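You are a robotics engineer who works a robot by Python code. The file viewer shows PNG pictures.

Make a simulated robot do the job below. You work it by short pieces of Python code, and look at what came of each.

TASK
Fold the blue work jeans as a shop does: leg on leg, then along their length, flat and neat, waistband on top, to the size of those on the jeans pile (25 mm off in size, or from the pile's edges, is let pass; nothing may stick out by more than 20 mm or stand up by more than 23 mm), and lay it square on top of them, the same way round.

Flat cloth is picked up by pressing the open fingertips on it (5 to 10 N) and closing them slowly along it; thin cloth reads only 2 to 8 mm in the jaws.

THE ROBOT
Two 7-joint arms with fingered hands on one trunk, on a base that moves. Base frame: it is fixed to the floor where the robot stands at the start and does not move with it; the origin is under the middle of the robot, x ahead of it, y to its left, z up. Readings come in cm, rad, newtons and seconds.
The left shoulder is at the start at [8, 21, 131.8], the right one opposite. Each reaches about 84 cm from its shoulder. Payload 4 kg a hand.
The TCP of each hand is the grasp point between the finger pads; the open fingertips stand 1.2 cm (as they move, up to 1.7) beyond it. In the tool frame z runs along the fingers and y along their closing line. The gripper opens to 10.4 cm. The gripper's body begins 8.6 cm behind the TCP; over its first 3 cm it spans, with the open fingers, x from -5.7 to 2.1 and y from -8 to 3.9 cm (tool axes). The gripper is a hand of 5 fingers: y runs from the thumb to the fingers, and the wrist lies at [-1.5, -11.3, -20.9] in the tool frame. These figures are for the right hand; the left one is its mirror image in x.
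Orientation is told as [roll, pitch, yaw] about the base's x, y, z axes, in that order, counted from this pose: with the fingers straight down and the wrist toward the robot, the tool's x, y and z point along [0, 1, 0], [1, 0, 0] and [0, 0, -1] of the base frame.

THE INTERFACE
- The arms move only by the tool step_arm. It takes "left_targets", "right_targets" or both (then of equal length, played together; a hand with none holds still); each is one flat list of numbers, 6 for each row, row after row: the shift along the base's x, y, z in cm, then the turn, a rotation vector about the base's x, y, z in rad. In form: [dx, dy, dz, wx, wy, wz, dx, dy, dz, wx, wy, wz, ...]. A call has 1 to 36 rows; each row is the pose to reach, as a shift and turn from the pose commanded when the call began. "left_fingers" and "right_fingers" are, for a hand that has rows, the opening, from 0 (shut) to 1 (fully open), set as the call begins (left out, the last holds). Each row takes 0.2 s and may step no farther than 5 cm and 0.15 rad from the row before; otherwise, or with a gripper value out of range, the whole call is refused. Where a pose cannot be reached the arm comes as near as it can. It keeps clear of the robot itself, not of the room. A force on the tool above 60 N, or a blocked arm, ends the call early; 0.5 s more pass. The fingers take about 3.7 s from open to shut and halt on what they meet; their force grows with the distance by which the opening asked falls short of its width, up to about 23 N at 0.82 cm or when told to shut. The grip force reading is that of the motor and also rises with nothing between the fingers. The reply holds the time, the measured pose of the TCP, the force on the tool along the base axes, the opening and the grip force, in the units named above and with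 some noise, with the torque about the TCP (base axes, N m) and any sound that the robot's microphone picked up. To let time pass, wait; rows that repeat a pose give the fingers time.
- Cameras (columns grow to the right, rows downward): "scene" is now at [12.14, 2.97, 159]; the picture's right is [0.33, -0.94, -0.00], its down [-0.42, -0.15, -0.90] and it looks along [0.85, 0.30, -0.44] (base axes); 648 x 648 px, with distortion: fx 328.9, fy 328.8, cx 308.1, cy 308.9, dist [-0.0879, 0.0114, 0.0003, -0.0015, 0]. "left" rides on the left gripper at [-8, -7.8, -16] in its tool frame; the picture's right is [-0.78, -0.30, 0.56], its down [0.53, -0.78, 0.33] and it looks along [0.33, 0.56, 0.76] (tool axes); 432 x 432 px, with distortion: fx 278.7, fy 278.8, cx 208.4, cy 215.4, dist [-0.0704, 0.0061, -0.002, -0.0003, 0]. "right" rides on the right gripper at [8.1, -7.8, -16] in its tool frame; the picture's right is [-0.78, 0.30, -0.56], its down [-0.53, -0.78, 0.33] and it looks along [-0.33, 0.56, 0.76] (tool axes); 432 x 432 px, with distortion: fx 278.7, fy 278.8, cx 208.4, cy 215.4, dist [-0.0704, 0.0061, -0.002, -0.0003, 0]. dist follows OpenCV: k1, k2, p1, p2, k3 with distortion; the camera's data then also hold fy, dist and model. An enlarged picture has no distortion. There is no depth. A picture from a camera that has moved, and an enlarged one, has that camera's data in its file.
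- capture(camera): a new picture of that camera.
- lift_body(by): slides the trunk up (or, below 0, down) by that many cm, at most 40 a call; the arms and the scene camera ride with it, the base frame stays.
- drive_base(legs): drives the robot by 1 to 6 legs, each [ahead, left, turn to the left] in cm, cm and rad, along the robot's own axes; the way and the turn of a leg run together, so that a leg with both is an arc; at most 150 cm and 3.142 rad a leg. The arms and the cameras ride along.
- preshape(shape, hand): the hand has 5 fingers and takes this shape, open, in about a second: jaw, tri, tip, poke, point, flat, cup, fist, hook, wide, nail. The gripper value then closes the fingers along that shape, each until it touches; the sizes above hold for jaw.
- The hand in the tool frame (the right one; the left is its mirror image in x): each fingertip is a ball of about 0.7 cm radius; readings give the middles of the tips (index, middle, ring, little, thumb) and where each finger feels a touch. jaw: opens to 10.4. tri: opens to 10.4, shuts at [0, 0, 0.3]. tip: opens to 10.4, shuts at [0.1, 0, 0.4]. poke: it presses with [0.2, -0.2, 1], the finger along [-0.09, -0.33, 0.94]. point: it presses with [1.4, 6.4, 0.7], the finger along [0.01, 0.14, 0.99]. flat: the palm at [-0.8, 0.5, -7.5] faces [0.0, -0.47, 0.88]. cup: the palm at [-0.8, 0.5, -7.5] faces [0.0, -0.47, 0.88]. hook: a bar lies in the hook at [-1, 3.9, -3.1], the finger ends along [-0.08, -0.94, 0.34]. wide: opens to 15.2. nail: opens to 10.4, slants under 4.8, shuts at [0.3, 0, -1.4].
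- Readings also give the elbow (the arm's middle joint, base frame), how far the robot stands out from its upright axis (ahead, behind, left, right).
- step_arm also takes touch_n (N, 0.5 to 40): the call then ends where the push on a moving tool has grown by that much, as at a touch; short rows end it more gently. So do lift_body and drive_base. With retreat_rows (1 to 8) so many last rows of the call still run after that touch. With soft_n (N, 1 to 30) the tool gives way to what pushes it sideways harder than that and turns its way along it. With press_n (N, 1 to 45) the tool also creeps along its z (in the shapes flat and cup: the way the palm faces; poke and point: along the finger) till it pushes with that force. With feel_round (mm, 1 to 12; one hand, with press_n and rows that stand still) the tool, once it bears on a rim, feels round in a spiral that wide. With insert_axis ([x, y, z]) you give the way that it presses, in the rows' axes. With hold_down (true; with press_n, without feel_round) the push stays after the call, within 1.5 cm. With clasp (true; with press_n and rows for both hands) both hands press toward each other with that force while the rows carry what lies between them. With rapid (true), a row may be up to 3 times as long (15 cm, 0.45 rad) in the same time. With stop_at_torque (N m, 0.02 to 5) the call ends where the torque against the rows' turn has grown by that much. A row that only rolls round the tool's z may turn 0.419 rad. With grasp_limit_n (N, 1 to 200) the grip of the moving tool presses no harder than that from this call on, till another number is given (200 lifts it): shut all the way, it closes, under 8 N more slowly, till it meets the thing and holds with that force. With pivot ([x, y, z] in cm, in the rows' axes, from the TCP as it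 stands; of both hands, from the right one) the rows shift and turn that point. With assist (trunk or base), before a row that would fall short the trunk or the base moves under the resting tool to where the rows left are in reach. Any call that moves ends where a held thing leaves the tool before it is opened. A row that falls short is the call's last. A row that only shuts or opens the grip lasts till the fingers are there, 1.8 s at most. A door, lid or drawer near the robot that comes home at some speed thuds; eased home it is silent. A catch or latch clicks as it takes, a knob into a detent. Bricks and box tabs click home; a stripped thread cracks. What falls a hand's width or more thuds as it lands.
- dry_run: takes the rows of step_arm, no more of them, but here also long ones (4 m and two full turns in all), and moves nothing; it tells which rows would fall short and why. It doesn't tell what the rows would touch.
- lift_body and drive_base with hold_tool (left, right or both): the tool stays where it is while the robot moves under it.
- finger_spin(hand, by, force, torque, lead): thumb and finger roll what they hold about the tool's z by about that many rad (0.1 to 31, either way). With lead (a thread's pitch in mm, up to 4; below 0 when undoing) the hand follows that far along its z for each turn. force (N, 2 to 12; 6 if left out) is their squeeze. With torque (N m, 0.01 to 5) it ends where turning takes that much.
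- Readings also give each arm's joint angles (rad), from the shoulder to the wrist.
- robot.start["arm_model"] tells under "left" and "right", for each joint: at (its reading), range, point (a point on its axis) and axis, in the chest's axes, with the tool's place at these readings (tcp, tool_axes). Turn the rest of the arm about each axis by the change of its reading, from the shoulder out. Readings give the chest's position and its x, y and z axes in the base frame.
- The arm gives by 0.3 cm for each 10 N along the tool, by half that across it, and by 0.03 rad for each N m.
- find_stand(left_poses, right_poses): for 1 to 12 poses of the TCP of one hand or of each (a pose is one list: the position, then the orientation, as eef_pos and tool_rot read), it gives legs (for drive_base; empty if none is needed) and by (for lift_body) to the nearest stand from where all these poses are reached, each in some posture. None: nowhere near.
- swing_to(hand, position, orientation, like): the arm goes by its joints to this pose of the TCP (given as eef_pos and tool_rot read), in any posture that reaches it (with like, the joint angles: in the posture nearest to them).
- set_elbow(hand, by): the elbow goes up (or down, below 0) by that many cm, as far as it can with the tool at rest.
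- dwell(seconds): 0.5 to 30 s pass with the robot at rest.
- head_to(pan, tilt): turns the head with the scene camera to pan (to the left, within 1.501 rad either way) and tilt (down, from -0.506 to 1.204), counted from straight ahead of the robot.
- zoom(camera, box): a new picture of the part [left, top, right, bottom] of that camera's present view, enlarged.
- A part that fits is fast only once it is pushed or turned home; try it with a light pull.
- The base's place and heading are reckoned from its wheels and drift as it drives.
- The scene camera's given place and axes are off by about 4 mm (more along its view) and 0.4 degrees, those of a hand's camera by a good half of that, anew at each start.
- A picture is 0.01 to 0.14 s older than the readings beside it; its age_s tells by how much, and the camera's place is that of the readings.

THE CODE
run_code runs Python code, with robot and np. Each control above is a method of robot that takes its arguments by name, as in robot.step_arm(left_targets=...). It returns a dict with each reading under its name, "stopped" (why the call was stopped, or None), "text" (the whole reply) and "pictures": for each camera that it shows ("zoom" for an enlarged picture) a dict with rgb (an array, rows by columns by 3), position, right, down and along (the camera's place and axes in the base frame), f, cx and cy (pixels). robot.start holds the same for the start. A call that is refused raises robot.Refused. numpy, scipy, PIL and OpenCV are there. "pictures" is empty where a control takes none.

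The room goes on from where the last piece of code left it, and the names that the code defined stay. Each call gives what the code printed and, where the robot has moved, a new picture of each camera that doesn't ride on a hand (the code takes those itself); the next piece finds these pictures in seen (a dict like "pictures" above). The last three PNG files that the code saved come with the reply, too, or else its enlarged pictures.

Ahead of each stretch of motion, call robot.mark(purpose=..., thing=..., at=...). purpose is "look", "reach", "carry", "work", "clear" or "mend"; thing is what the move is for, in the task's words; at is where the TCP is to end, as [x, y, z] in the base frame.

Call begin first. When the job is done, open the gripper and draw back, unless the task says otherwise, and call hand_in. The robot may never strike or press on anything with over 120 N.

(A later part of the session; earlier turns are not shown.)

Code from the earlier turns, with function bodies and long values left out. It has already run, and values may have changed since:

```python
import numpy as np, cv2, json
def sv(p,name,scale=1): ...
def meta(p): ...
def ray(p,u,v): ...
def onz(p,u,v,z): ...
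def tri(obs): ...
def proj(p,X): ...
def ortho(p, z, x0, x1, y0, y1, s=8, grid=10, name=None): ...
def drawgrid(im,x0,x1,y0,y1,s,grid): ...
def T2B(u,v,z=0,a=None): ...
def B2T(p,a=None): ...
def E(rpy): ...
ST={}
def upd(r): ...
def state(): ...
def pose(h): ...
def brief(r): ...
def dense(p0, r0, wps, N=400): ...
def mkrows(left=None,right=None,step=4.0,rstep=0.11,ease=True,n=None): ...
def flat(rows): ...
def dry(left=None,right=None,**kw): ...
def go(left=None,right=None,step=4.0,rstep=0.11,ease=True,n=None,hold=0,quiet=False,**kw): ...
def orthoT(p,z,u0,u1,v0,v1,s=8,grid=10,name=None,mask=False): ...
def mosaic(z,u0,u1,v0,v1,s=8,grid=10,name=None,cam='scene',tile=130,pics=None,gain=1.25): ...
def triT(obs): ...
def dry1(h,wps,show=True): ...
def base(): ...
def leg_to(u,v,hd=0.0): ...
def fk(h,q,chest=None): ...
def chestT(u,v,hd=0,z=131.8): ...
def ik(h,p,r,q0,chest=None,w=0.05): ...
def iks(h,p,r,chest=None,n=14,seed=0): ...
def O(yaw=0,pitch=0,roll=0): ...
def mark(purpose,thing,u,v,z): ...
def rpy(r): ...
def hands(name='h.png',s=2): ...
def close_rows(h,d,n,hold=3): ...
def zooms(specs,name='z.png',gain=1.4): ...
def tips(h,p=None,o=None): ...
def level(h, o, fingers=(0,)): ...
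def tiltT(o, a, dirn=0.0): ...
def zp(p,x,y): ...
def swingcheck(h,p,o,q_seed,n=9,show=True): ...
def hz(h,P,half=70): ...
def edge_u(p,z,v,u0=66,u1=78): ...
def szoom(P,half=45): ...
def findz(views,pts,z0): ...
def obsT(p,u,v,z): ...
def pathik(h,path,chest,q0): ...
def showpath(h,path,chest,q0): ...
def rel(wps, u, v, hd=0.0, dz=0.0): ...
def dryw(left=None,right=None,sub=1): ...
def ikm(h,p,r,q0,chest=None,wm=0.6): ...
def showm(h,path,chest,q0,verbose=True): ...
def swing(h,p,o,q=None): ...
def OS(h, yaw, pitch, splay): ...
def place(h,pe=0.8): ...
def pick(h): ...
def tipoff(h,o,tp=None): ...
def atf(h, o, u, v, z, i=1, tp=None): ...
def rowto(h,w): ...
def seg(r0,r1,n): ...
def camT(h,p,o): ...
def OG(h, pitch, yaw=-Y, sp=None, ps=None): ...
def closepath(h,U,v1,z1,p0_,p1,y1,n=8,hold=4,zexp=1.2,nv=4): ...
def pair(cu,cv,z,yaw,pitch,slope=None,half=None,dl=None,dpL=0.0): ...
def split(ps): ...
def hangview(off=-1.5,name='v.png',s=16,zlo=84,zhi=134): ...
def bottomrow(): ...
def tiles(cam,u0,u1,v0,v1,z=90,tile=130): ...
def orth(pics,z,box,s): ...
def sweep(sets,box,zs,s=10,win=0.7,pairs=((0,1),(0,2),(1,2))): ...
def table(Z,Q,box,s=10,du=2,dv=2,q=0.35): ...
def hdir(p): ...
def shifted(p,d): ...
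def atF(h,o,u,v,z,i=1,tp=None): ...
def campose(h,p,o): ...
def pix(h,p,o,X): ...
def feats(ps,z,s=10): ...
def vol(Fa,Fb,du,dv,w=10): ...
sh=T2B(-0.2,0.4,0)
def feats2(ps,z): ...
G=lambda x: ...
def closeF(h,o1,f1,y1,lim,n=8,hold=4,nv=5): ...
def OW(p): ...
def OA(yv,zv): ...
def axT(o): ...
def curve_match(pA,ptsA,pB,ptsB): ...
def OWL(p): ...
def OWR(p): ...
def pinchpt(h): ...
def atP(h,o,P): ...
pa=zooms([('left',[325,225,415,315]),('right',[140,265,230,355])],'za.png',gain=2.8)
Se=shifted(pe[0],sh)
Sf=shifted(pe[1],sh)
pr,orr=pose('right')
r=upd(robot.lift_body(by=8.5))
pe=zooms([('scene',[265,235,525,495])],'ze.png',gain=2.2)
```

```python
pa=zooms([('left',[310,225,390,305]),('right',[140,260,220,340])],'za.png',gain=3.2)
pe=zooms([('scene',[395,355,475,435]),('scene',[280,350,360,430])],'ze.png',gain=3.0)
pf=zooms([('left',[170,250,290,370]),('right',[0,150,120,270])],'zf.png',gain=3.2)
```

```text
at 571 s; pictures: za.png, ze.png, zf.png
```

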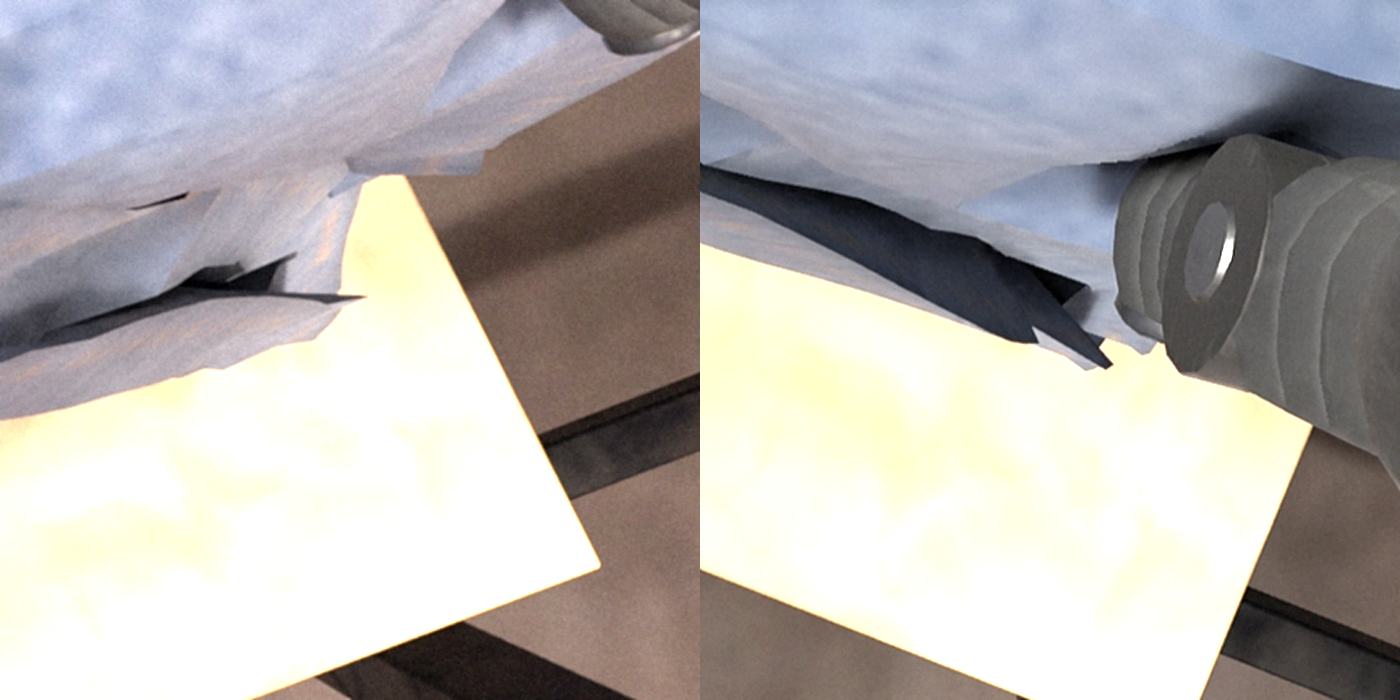

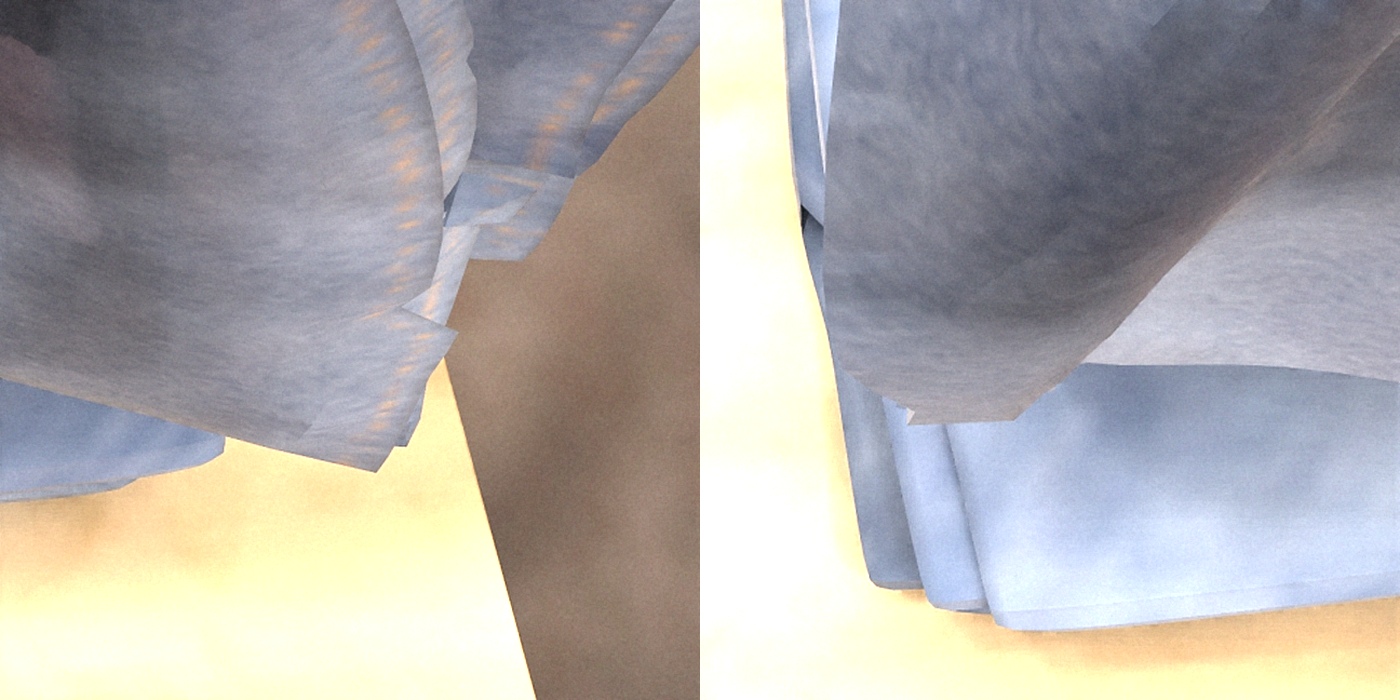

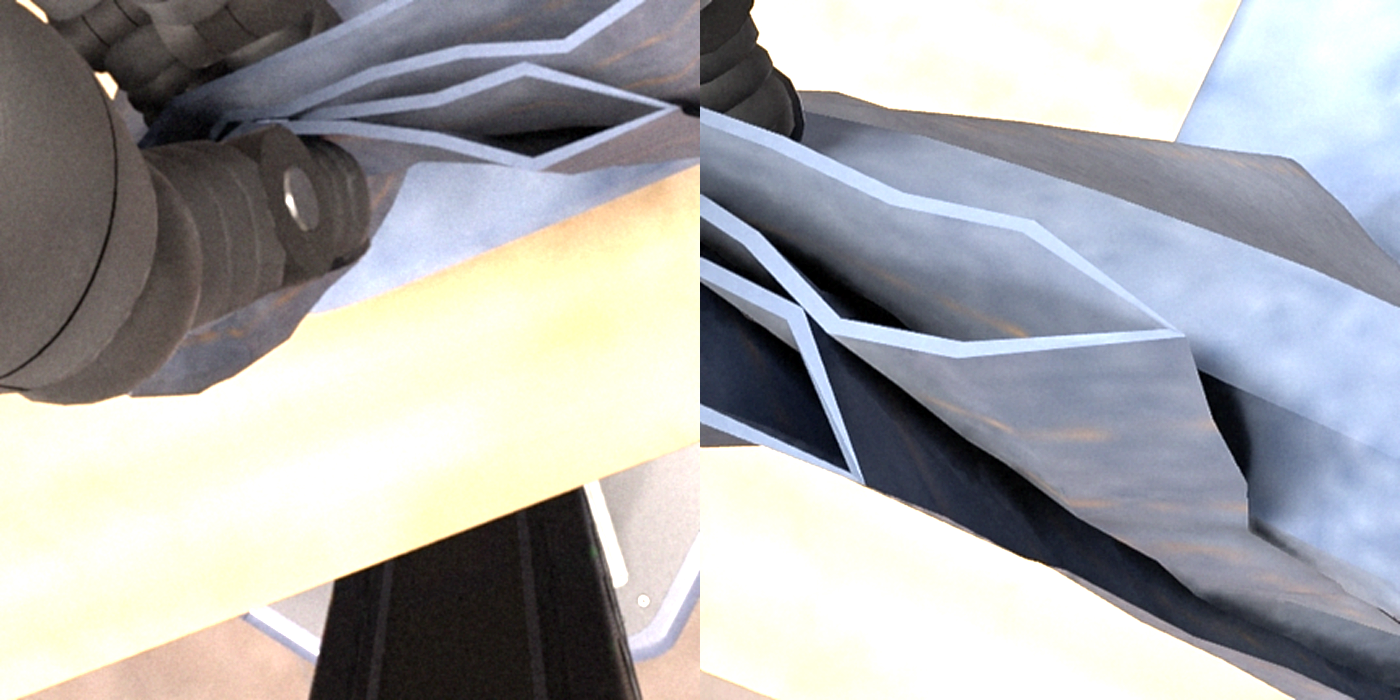

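```python
Se=shifted(pe[0],sh);Sf=shifted(pe[1],sh)
for k,v in {'lower hem corner':[zp(pa[0],478,174),zp(Se,526,260)],'W upper kink':[zp(pa[0],363,297),zp(Se,459,333),zp(pa[1],412,368)],'bottom right':[zp(pa[0],316,338),zp(Se,377,471),zp(pa[1],388,370)],'bottom right b':[zp(Se,405,446),zp(pa[1],447,353)]}.items(): print(k,triT(v))
for nm,xy in {'crotch':(210,423),'belly a':(400,363),'belly b':(690,378)}.items(): print(nm,[B2T(onz(*zp(Sf,*xy),z)).round(1).tolist() for z in (90,94,100)])
print('belly c',[B2T(onz(*zp(Se,5,378),z)).round(1).tolist() for z in (90,94)])
print('B left edge',[B2T(onz(*zp(pf[1],592,158),z)).round(1).tolist() for z in (88,92,96,100)])
for nm,xy in {'pile top near-left':(300,628),'pile near mid':(690,598)}.items(): print(nm,[B2T(onz(*zp(Sf,*xy),z)).round(1).tolist() for z in (86,87)])
print('pile near right',[B2T(onz(*zp(Se,222,452),z)).round(1).tolist() for z in (86,87)])
```

```text
lower hem corner (array([ 72.3 , -77.89,  98.73]), [0.24, 0.24])
W upper kink (array([ 70.93, -74.91,  99.89]), [0.13, 0.29, 0.16])
bottom right (array([ 68.95, -75.93,  91.1 ]), [0.22, 0.27, 0.32])
bottom right b (array([ 69.51, -76.97,  90.41]), [0.31, 0.31])
crotch [[74.2, -48.4, 90.0], [73.6, -48.4, 94.0], [72.7, -48.4, 100.0]]
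belly a [[75.2, -53.2, 90.0], [74.5, -52.9, 94.0], [73.5, -52.5, 100.0]]
belly b [[74.1, -60.3, 90.0], [73.5, -59.6, 94.0], [72.6, -58.6, 100.0]]
belly c [[72.0, -67.6, 90.0], [71.5, -66.5, 94.0]]
B left edge [[84.2, -51.3, 88.0], [83.9, -52.6, 92.0], [83.5, -53.9, 96.0], [83.2, -55.1, 100.0]]
pile top near-left [[69.6, -50.2, 86.0], [69.5, -50.2, 87.0]]
pile near mid [[69.3, -60.1, 86.0], [69.3, -59.9, 87.0]]
pile near right [[70.0, -74.1, 86.0], [69.9, -73.8, 87.0]]
at 571 s; pictures: none, as the robot has not moved
```

```python
def OWL(p,y=0): return OS('left',0.03+y,p,0.3)
def OWR(p,y=0): return OS('right',y,p,0.3)
Lw=[atP('left',OWL(0.58,0.18),[75.0,-58.2,127.0])];Rw=[atP('right',OWR(0.62,0.18),[78.0,-71.35,121.8])]
t=dryw(Lw,Rw);print(t,np.linalg.norm(camT('right',*Rw[0])-camT('left',*Lw[0])))
if 'every row' in t:
    mark('carry','blue work jeans',*B2T(Lw[0][0]))
    r=go(left=Lw,right=Rw,n=8,hold=3)
    print(pinchpt('left').round(1),pinchpt('right').round(1))
    L,R=hands()
    pe=zooms([('scene',[395,355,475,435]),('scene',[280,350,360,430])],'ze.png',gain=3.0)
    pa=zooms([('left',[290,190,400,300]),('right',[120,220,230,330])],'za.png',gain=3.2)
```

```text
every row is in reach 9.550026759964636
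t 575.9 stopped: None
  left T [ 75.63 -58.09 127.16] rot [-0.3, 0.576, 0.1] F [3.4, -3.5, -6.5] open 0.0 grip 11.8 elb [ 94. -28. 144.]
  right T [ 78.68 -71.31 121.99] rot [0.302, 0.616, 0.07] F [-1.8, 3.7, 0.6] open 0.0 grip 12.3 elb [ 61. -99. 140.]
  | left joints allow a turn about the tool's z of: [5.236, -0.698]
  | right joints allow a turn about the tool's z of: [0.175, -2.618]
[ 75.  -58.2 127. ] [ 78.1 -71.6 121.8]
at 578 s; pictures: scene, h.png, ze.png, za.png
```

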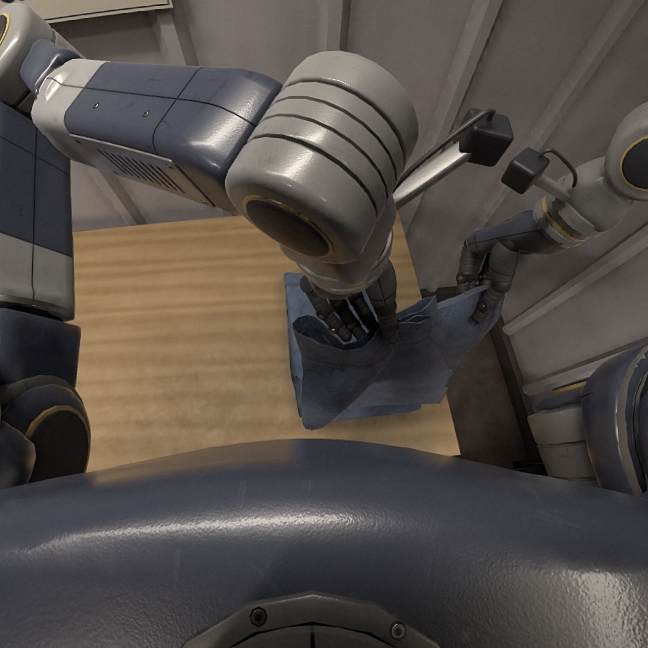

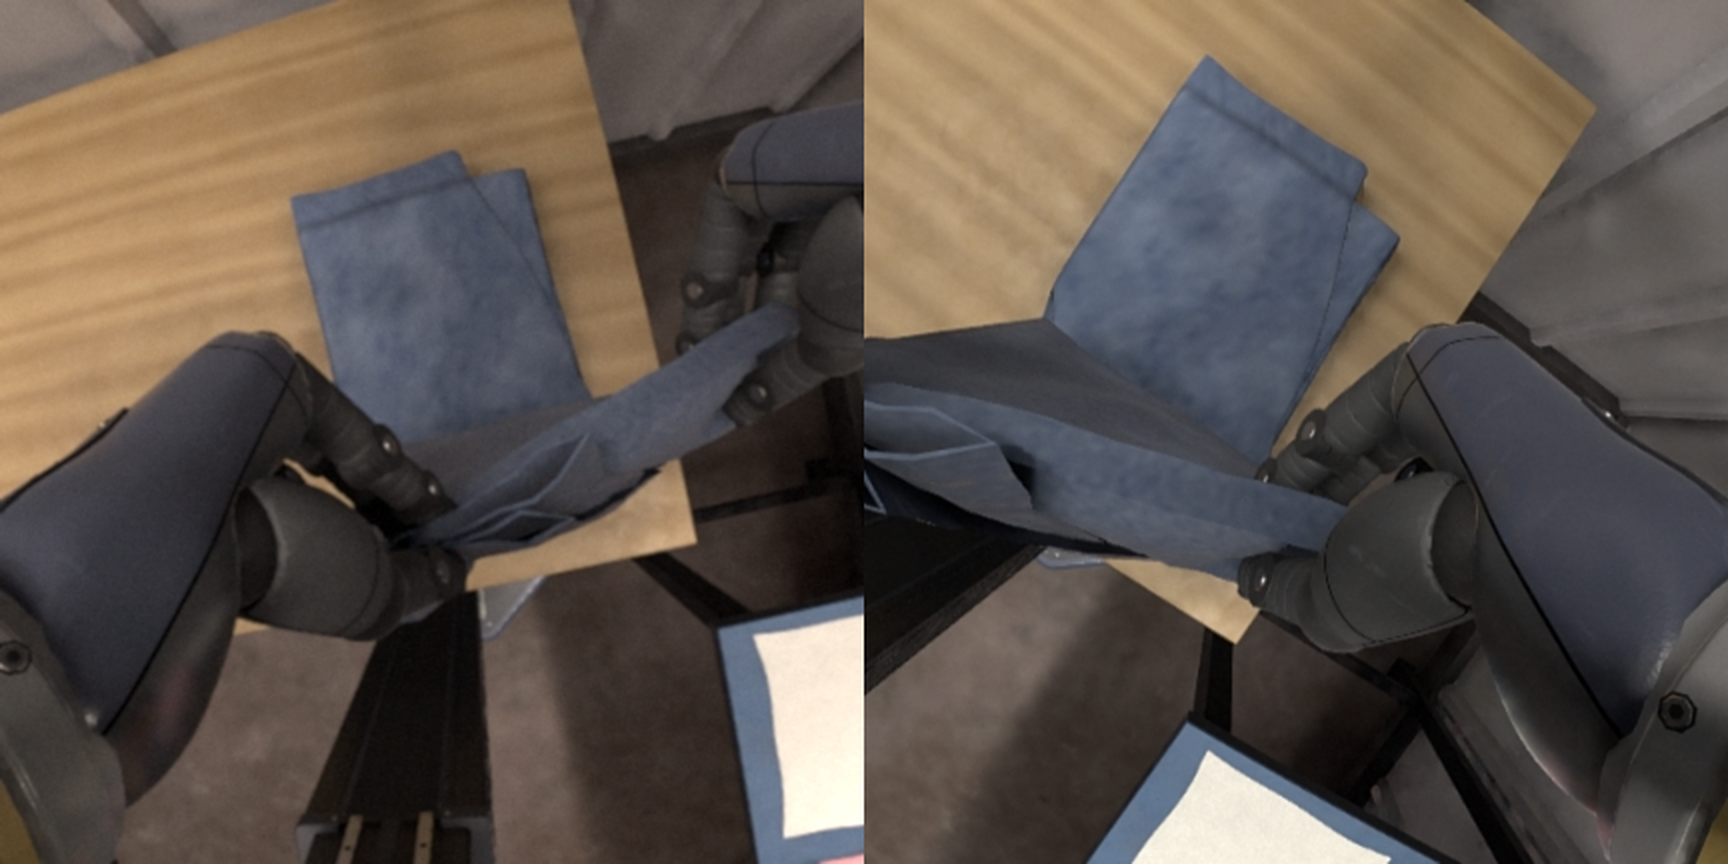

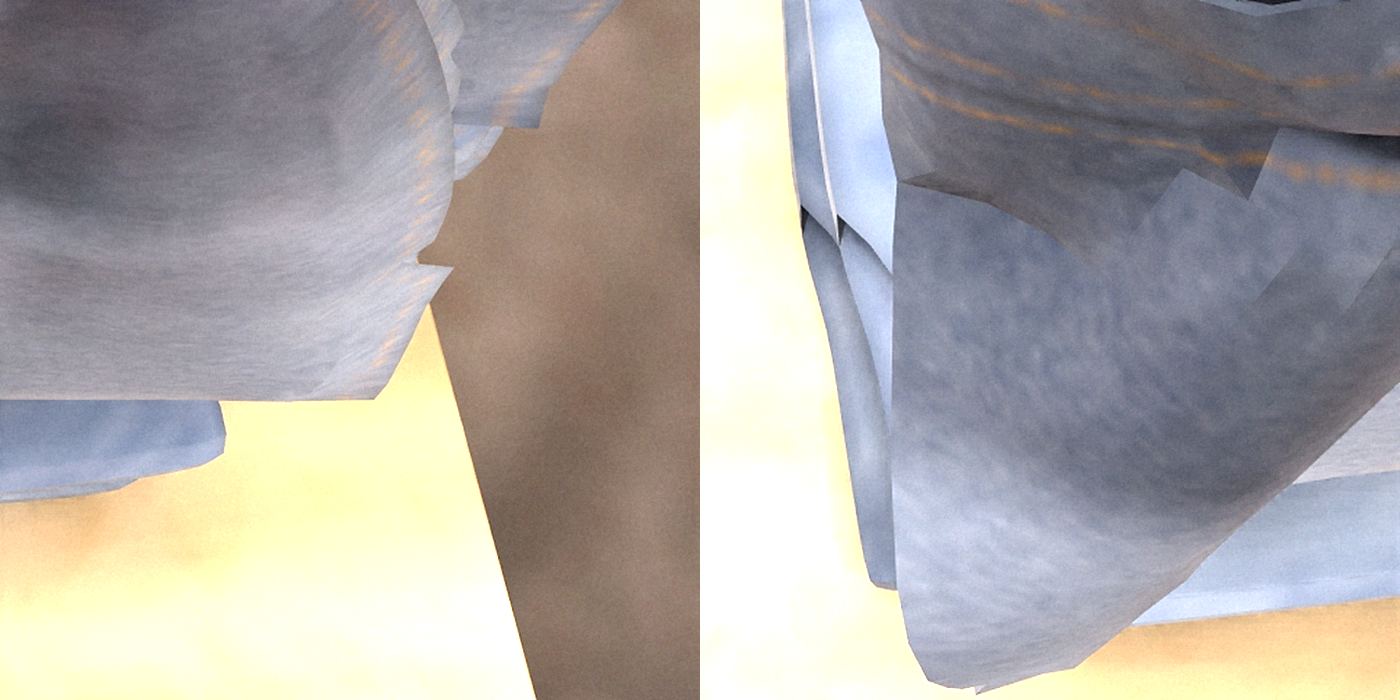

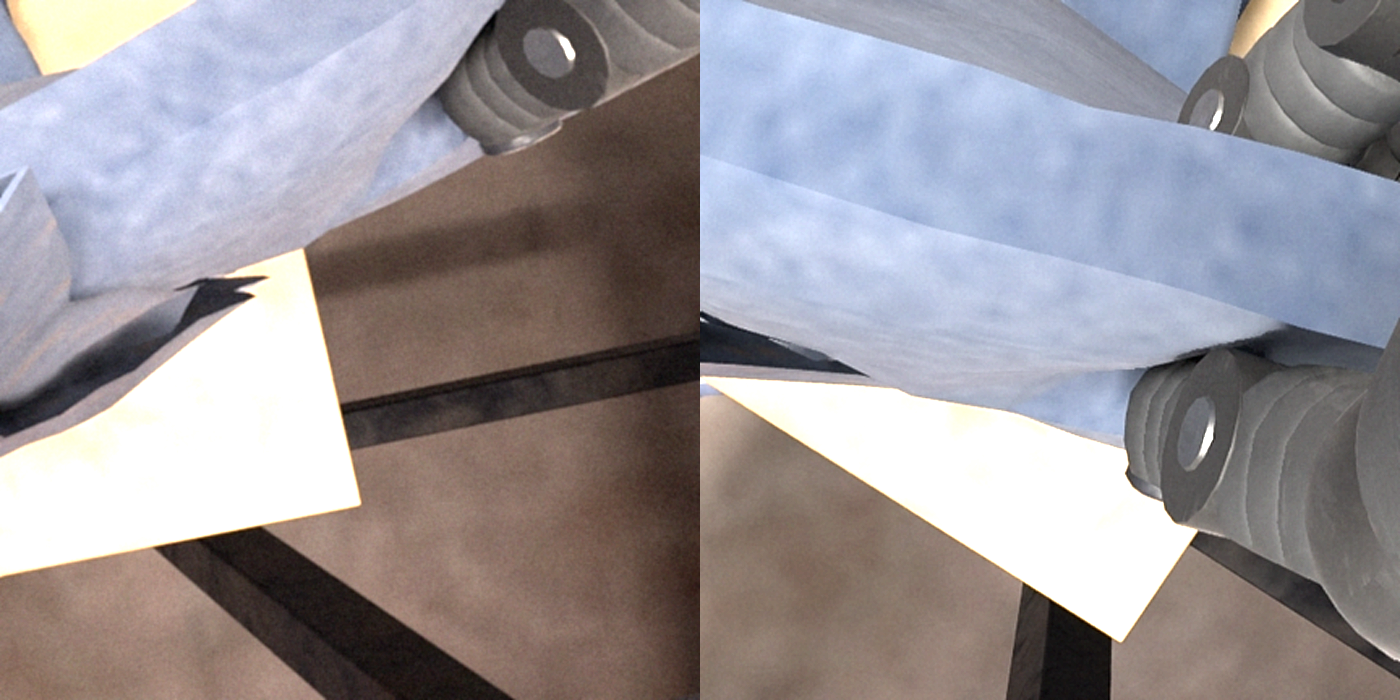

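```python
Se=shifted(pe[0],sh);Sf=shifted(pe[1],sh)
pg=zooms([('scene',[440,265,510,335]),('left',[350,130,430,210])],'zg.png',gain=2.6)
ph=zooms([('right',[0,120,220,270])],'zh.png',gain=3.0)
print('W upper kink',triT([zp(pa[0],252,296),zp(Se,453,267)]))
print('bottom right',[B2T(onz(*zp(Se,374,399),z)).round(1).tolist() for z in (89,90.5,92)])
print('belly',[[B2T(onz(*zp(S_,*xy),z)).round(1).tolist() for z in (90,93)] for S_,xy in [(Se,(5,400)),(Sf,(695,470)),(Sf,(595,483))]])
print('crotch',[B2T(onz(*zp(Sf,277,693),z)).round(1).tolist() for z in (94,98,102)])
print('B left',[B2T(onz(R,92,159,z)).round(1).tolist() for z in (87.6,90,93,96)])
print('B right',[B2T(onz(R,198,232,z)).round(1).tolist() for z in (87.6,90,93,96)],[B2T(onz(L,296,199,z)).round(1).tolist() for z in (87.6,90,93,96)],[B2T(onz(L,202,220,z)).round(1).tolist() for z in (87.6,90,93,96)])
```

```text
W upper kink (array([ 71.78, -73.81, 103.25]), [0.11, 0.11])
bottom right [[70.7, -77.3, 89.0], [70.5, -76.7, 90.5], [70.4, -76.1, 92.0]]
belly [[[71.5, -67.5, 90.0], [71.1, -66.7, 93.0]], [[72.0, -60.0, 90.0], [71.6, -59.5, 93.0]], [[71.9, -57.6, 90.0], [71.5, -57.2, 93.0]]]
crotch [[67.6, -49.3, 94.0], [67.4, -49.3, 98.0], [67.1, -49.2, 102.0]]
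B left [[77.7, -48.9, 87.6], [77.9, -49.8, 90.0], [78.1, -50.8, 93.0], [78.3, -51.9, 96.0]]
B right [[77.7, -73.1, 87.6], [77.9, -72.8, 90.0], [78.1, -72.5, 93.0], [78.3, -72.2, 96.0]] [[78.4, -73.2, 87.6], [78.4, -72.6, 90.0], [78.5, -72.0, 93.0], [78.5, -71.3, 96.0]] [[78.3, -53.1, 87.6], [78.3, -53.4, 90.0], [78.4, -53.8, 93.0], [78.4, -54.2, 96.0]]
at 578 s; pictures: zg.png, zh.png
```

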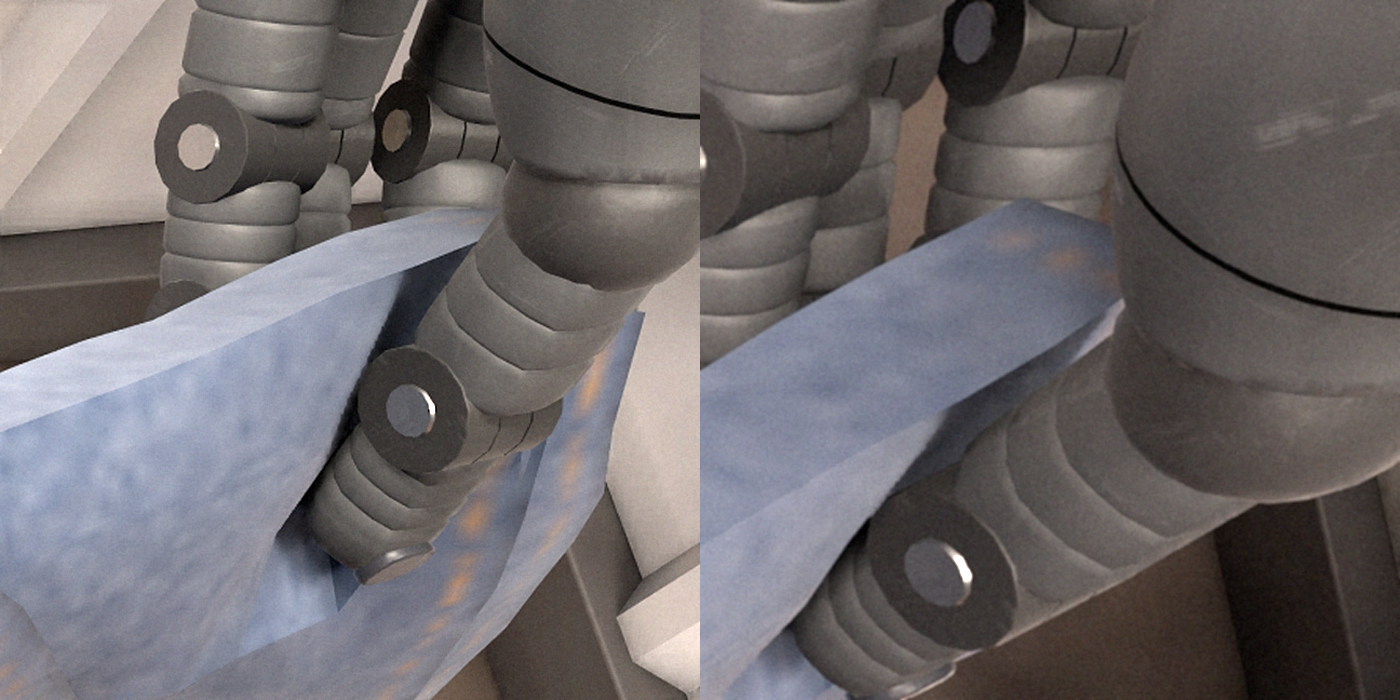

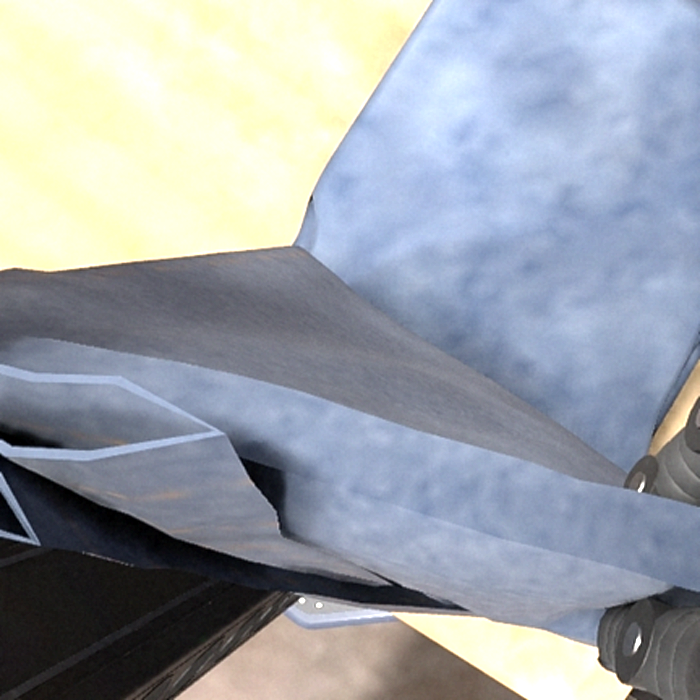

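```python
def two(u,v,z,ang,tw,pl_,pr_,yaw=0.0,dl=5.2,w=13.4):
    # left pinch at (u,v,z); right pinch dl farther down the strands (ang from vertical), tw cm twisted forward
    ww=np.sqrt(max(w*w-tw*tw,1))
    return atP('left',OWL(pl_,yaw),[u,v,z]),atP('right',OWR(pr_,yaw),[u-dl*np.sin(ang)+tw*np.cos(ang),v-ww,z-dl*np.cos(ang)-tw*np.sin(ang)])
S1_=[two(72.7,-55.4,127,0,3.0,0.58,0.62,0.18)]
S2_=[two(73.6,-55.6,120.8,0,2.7,0.56,0.6,0.16),two(75.6,-56.0,117.2,0.03,2.0,0.54,0.58,0.12)]
S3_=[two(79,-56.4,114.3,0.15,1.2,0.52,0.55,0.07),two(85.5,-57,108.5,0.35,0.3,0.5,0.52,0.02),two(92,-57.6,102.7,0.6,0,0.5,0.5),two(98,-58,97,0.9,0,0.55,0.5),two(102.5,-58.3,93.5,1.15,0,0.6,0.5)]
print(dryw(*split(S1_)))
bu,bv,bh=base()
for dz in (-4.3,-8.5):
    Lw,Rw=split(S2_+S3_);print(dz,dryw(rel(Lw,bu,bv,bh,dz),rel(Rw,bu,bv,bh,dz)))
    print('   ',dryw(left=rel([Lw[0],Lw[3],Lw[-1],(T2B(110.5,-59,93),OWL(0.7))],bu,bv,bh,dz)))
print([round(np.linalg.norm(camT('right',*b)-camT('left',*a)),1) for a,b in S1_+S2_+S3_])
```

```text
every row is in reach
-4.3 every row is in reach
    every row is in reach
-8.5 every row is in reach
    every row is in reach
[np.float64(9.5), np.float64(9.5), np.float64(9.4), np.float64(9.4), np.float64(9.3), np.float64(9.3), np.float64(9.8), np.float64(10.5)]
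at 578 s; pictures: scene
```

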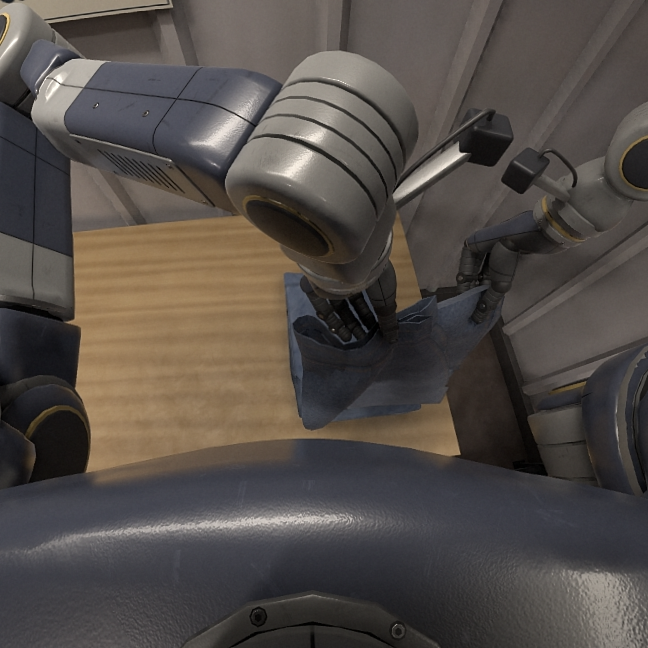

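```python
Lw,Rw=split(S1_)
mark('carry','blue work jeans',*B2T(Lw[0][0]))
r=go(left=Lw,right=Rw,n=8,hold=3)
print(pinchpt('left').round(1),pinchpt('right').round(1))
L,R=hands()
pe=zooms([('scene',[375,355,465,445]),('scene',[270,360,360,450])],'ze.png',gain=3.0)
```

```text
t 580.7 stopped: None
  left T [ 73.35 -55.22 127.12] rot [-0.297, 0.581, 0.11] F [2.3, -3.4, -4.2] open 0.0 grip 11.9 elb [ 94. -27. 145.]
  right T [ 76.32 -68.36 121.93] rot [0.302, 0.616, 0.07] F [-0.4, 2.6, -1.4] open 0.0 grip 11.8 elb [ 62. -99. 141.]
  | left joints allow a turn about the tool's z of: [5.411, -0.524]
  | right joints allow a turn about the tool's z of: [0.175, -3.665]
[ 72.7 -55.3 126.9] [ 75.7 -68.6 121.7]
at 582 s; pictures: scene, h.png, ze.png
```

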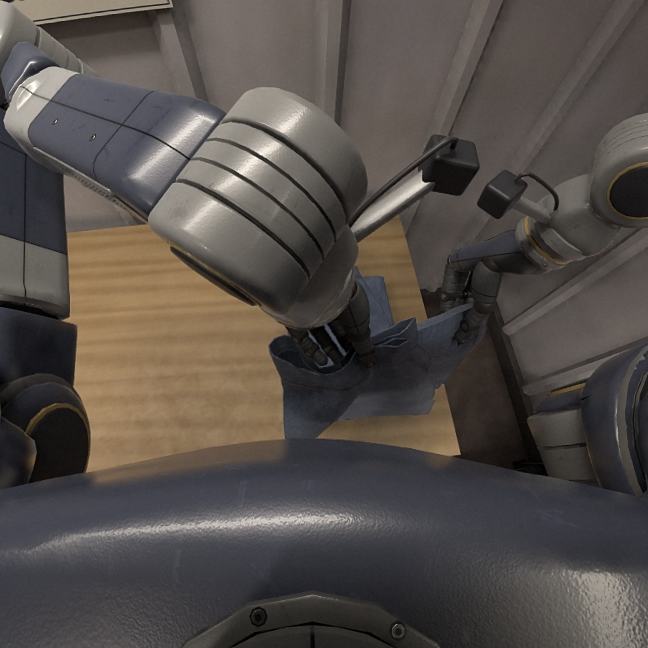

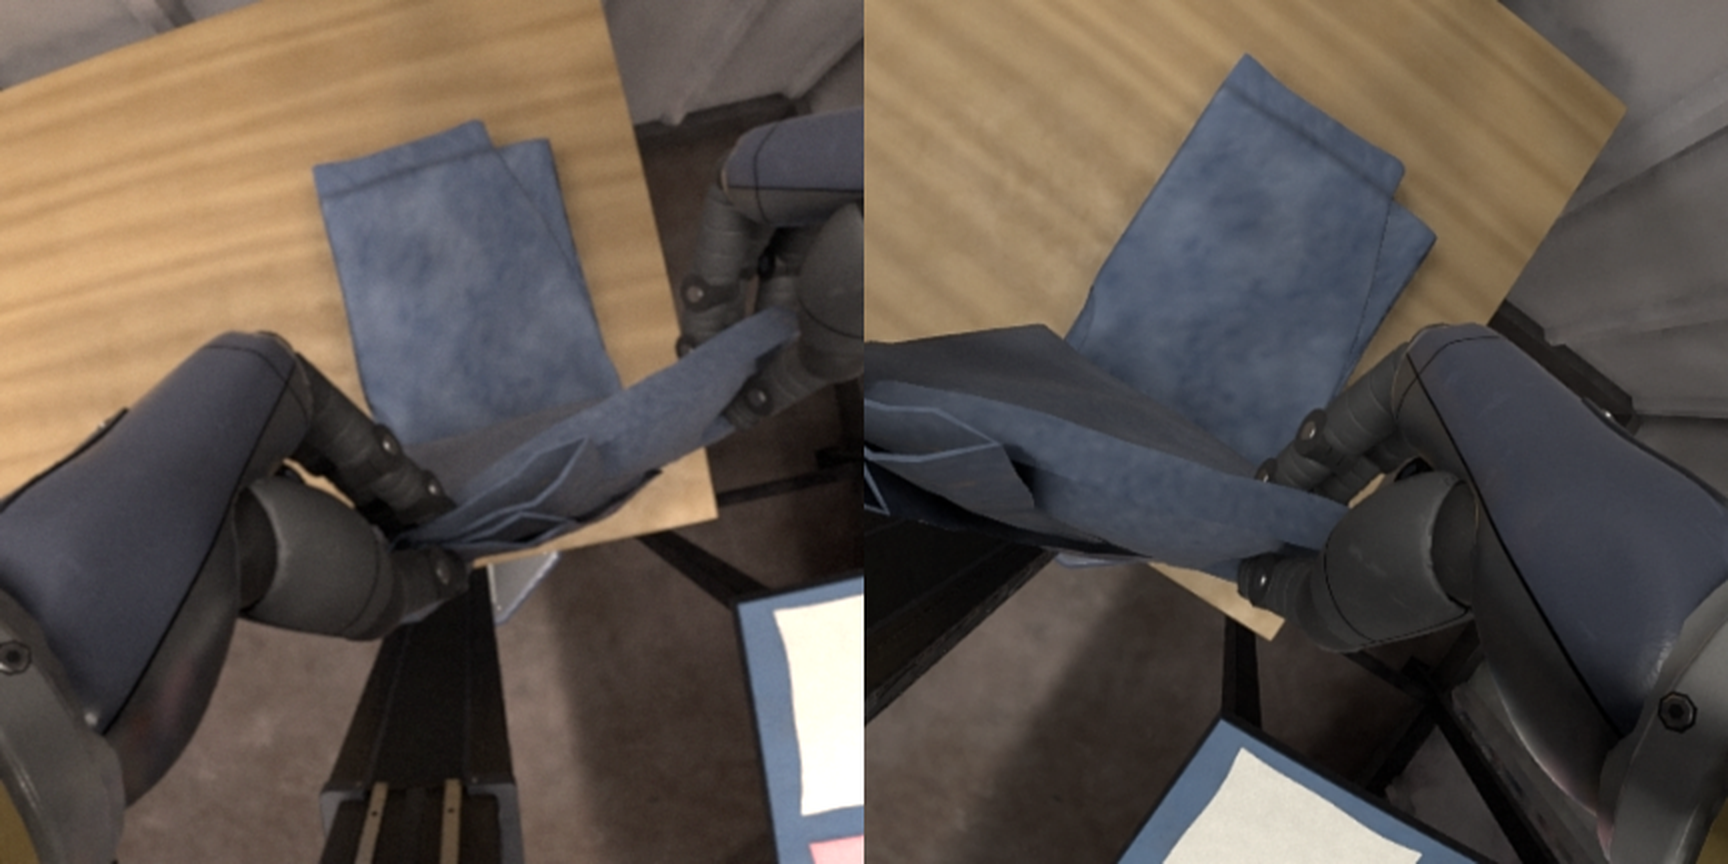

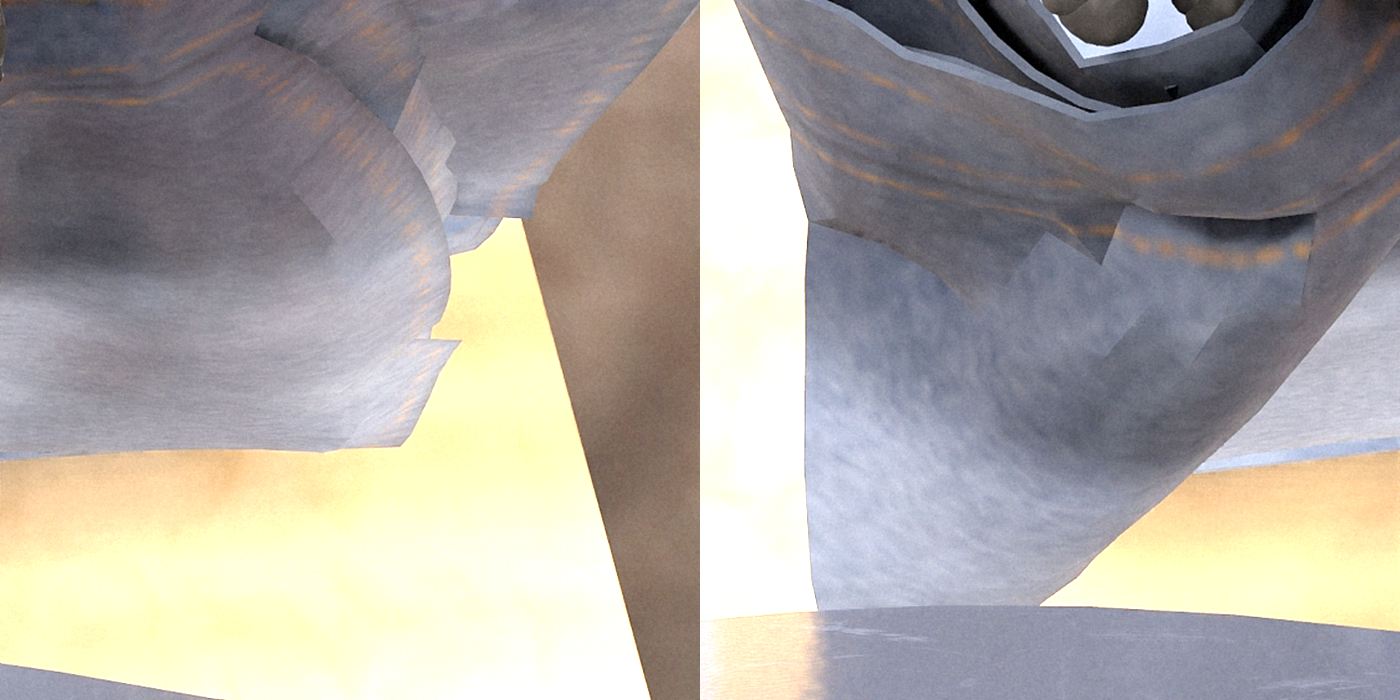

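```python
Lw,Rw=split(S2_)
mark('carry','blue work jeans',*B2T(Lw[-1][0]))
r=upd(robot.lift_body(by=-4.3));brief(r)
r=go(left=Lw,right=Rw,n=8,hold=1)
print(pinchpt('left').round(1),pinchpt('right').round(1))
L,R=hands()
pe=zooms([('scene',[375,345,475,445]),('scene',[265,345,365,445])],'ze.png',gain=3.0)
```

```text
t 583.4 stopped: None
  left T [ 73.33 -55.2  122.88] rot [-0.297, 0.581, 0.11] F [1.8, -2.3, -4.8] open 0.0 grip 11.6 elb [ 94. -27. 141.]
  right T [ 76.28 -68.36 117.73] rot [0.295, 0.62, 0.066] F [-0.2, 1.3, -2.2] open 0.0 grip 12.5 elb [ 62. -99. 137.]
t 585.4 stopped: None
  left T [ 76.16 -55.93 117.33] rot [-0.298, 0.541, 0.04] F [0.2, -1.7, -1.7] open 0.0 grip 12.0 elb [ 94. -25. 137.]
  right T [ 78.08 -69.26 112.03] rot [0.307, 0.578, 0.016] F [1.0, 2.3, -0.8] open 0.0 grip 12.0 elb [ 60. -99. 133.]
  | left joints allow a turn about the tool's z of: [1.396, -1.047]
  | right joints allow a turn about the tool's z of: [0.524, -3.665]
[ 75.5 -56.  117.1] [ 77.5 -69.5 111.8]
at 587 s; pictures: scene, h.png, ze.png
```

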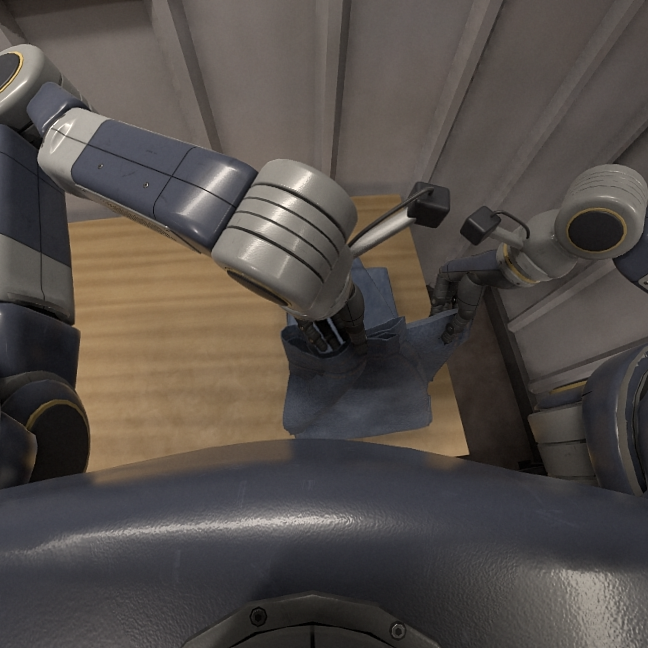

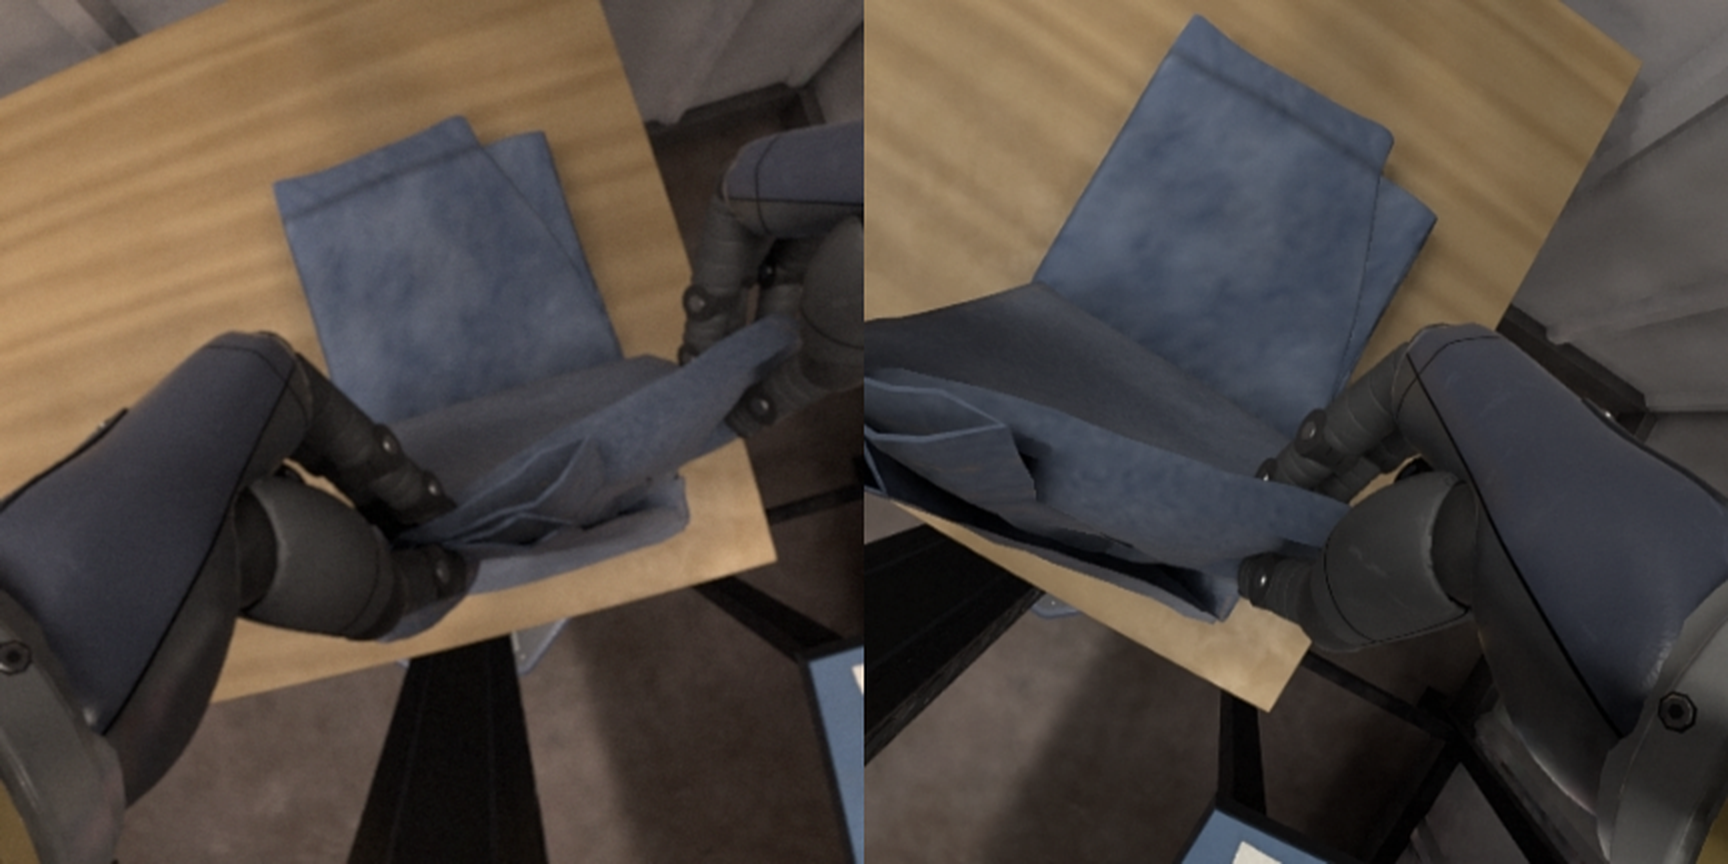

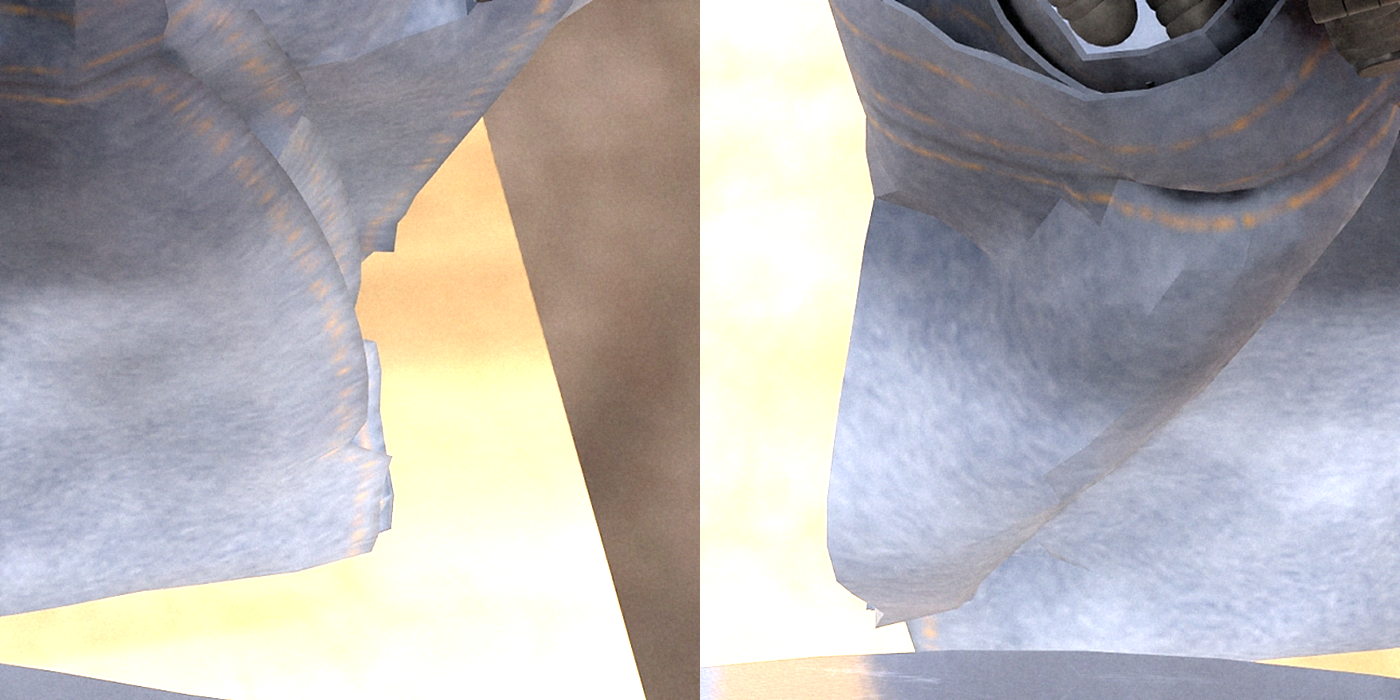

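```python
Se=shifted(pe[0],sh);Sf=shifted(pe[1],sh)
def oz(p,xy,zs,zoomed=True): return [B2T(onz(*(zp(p,*xy) if zoomed else (p,*xy)),z)).round(1).tolist() for z in zs]
print('upper hem corner',oz(Se,(395,251),(88.5,90,92)))
print('belly right',oz(Se,(372,550),(86,88,90)),'mid',oz(Se,(5,615),(86,90)),'left',oz(Sf,(215,650),(86,90)))
print('B left',oz(R,(86,141),(88,90,93),False),'B right',oz(L,(326,177),(88,90,93),False))
pa=zooms([('left',[270,200,370,300]),('right',[110,240,210,340])],'za.png',gain=3.2)
```

```text
upper hem corner [[74.5, -75.6, 88.5], [74.2, -75.0, 90.0], [73.9, -74.2, 92.0]]
belly right [[66.0, -73.5, 86.0], [65.9, -72.8, 88.0], [65.8, -72.1, 90.0]] mid [[65.2, -62.0, 86.0], [65.1, -61.2, 90.0]] left [[66.4, -46.0, 86.0], [66.3, -46.1, 90.0]]
B left [[81.7, -48.1, 88.0], [81.7, -48.9, 90.0], [81.6, -50.2, 93.0]] B right [[81.5, -74.5, 88.0], [81.4, -73.9, 90.0], [81.2, -72.9, 93.0]]
at 587 s; pictures: za.png
```

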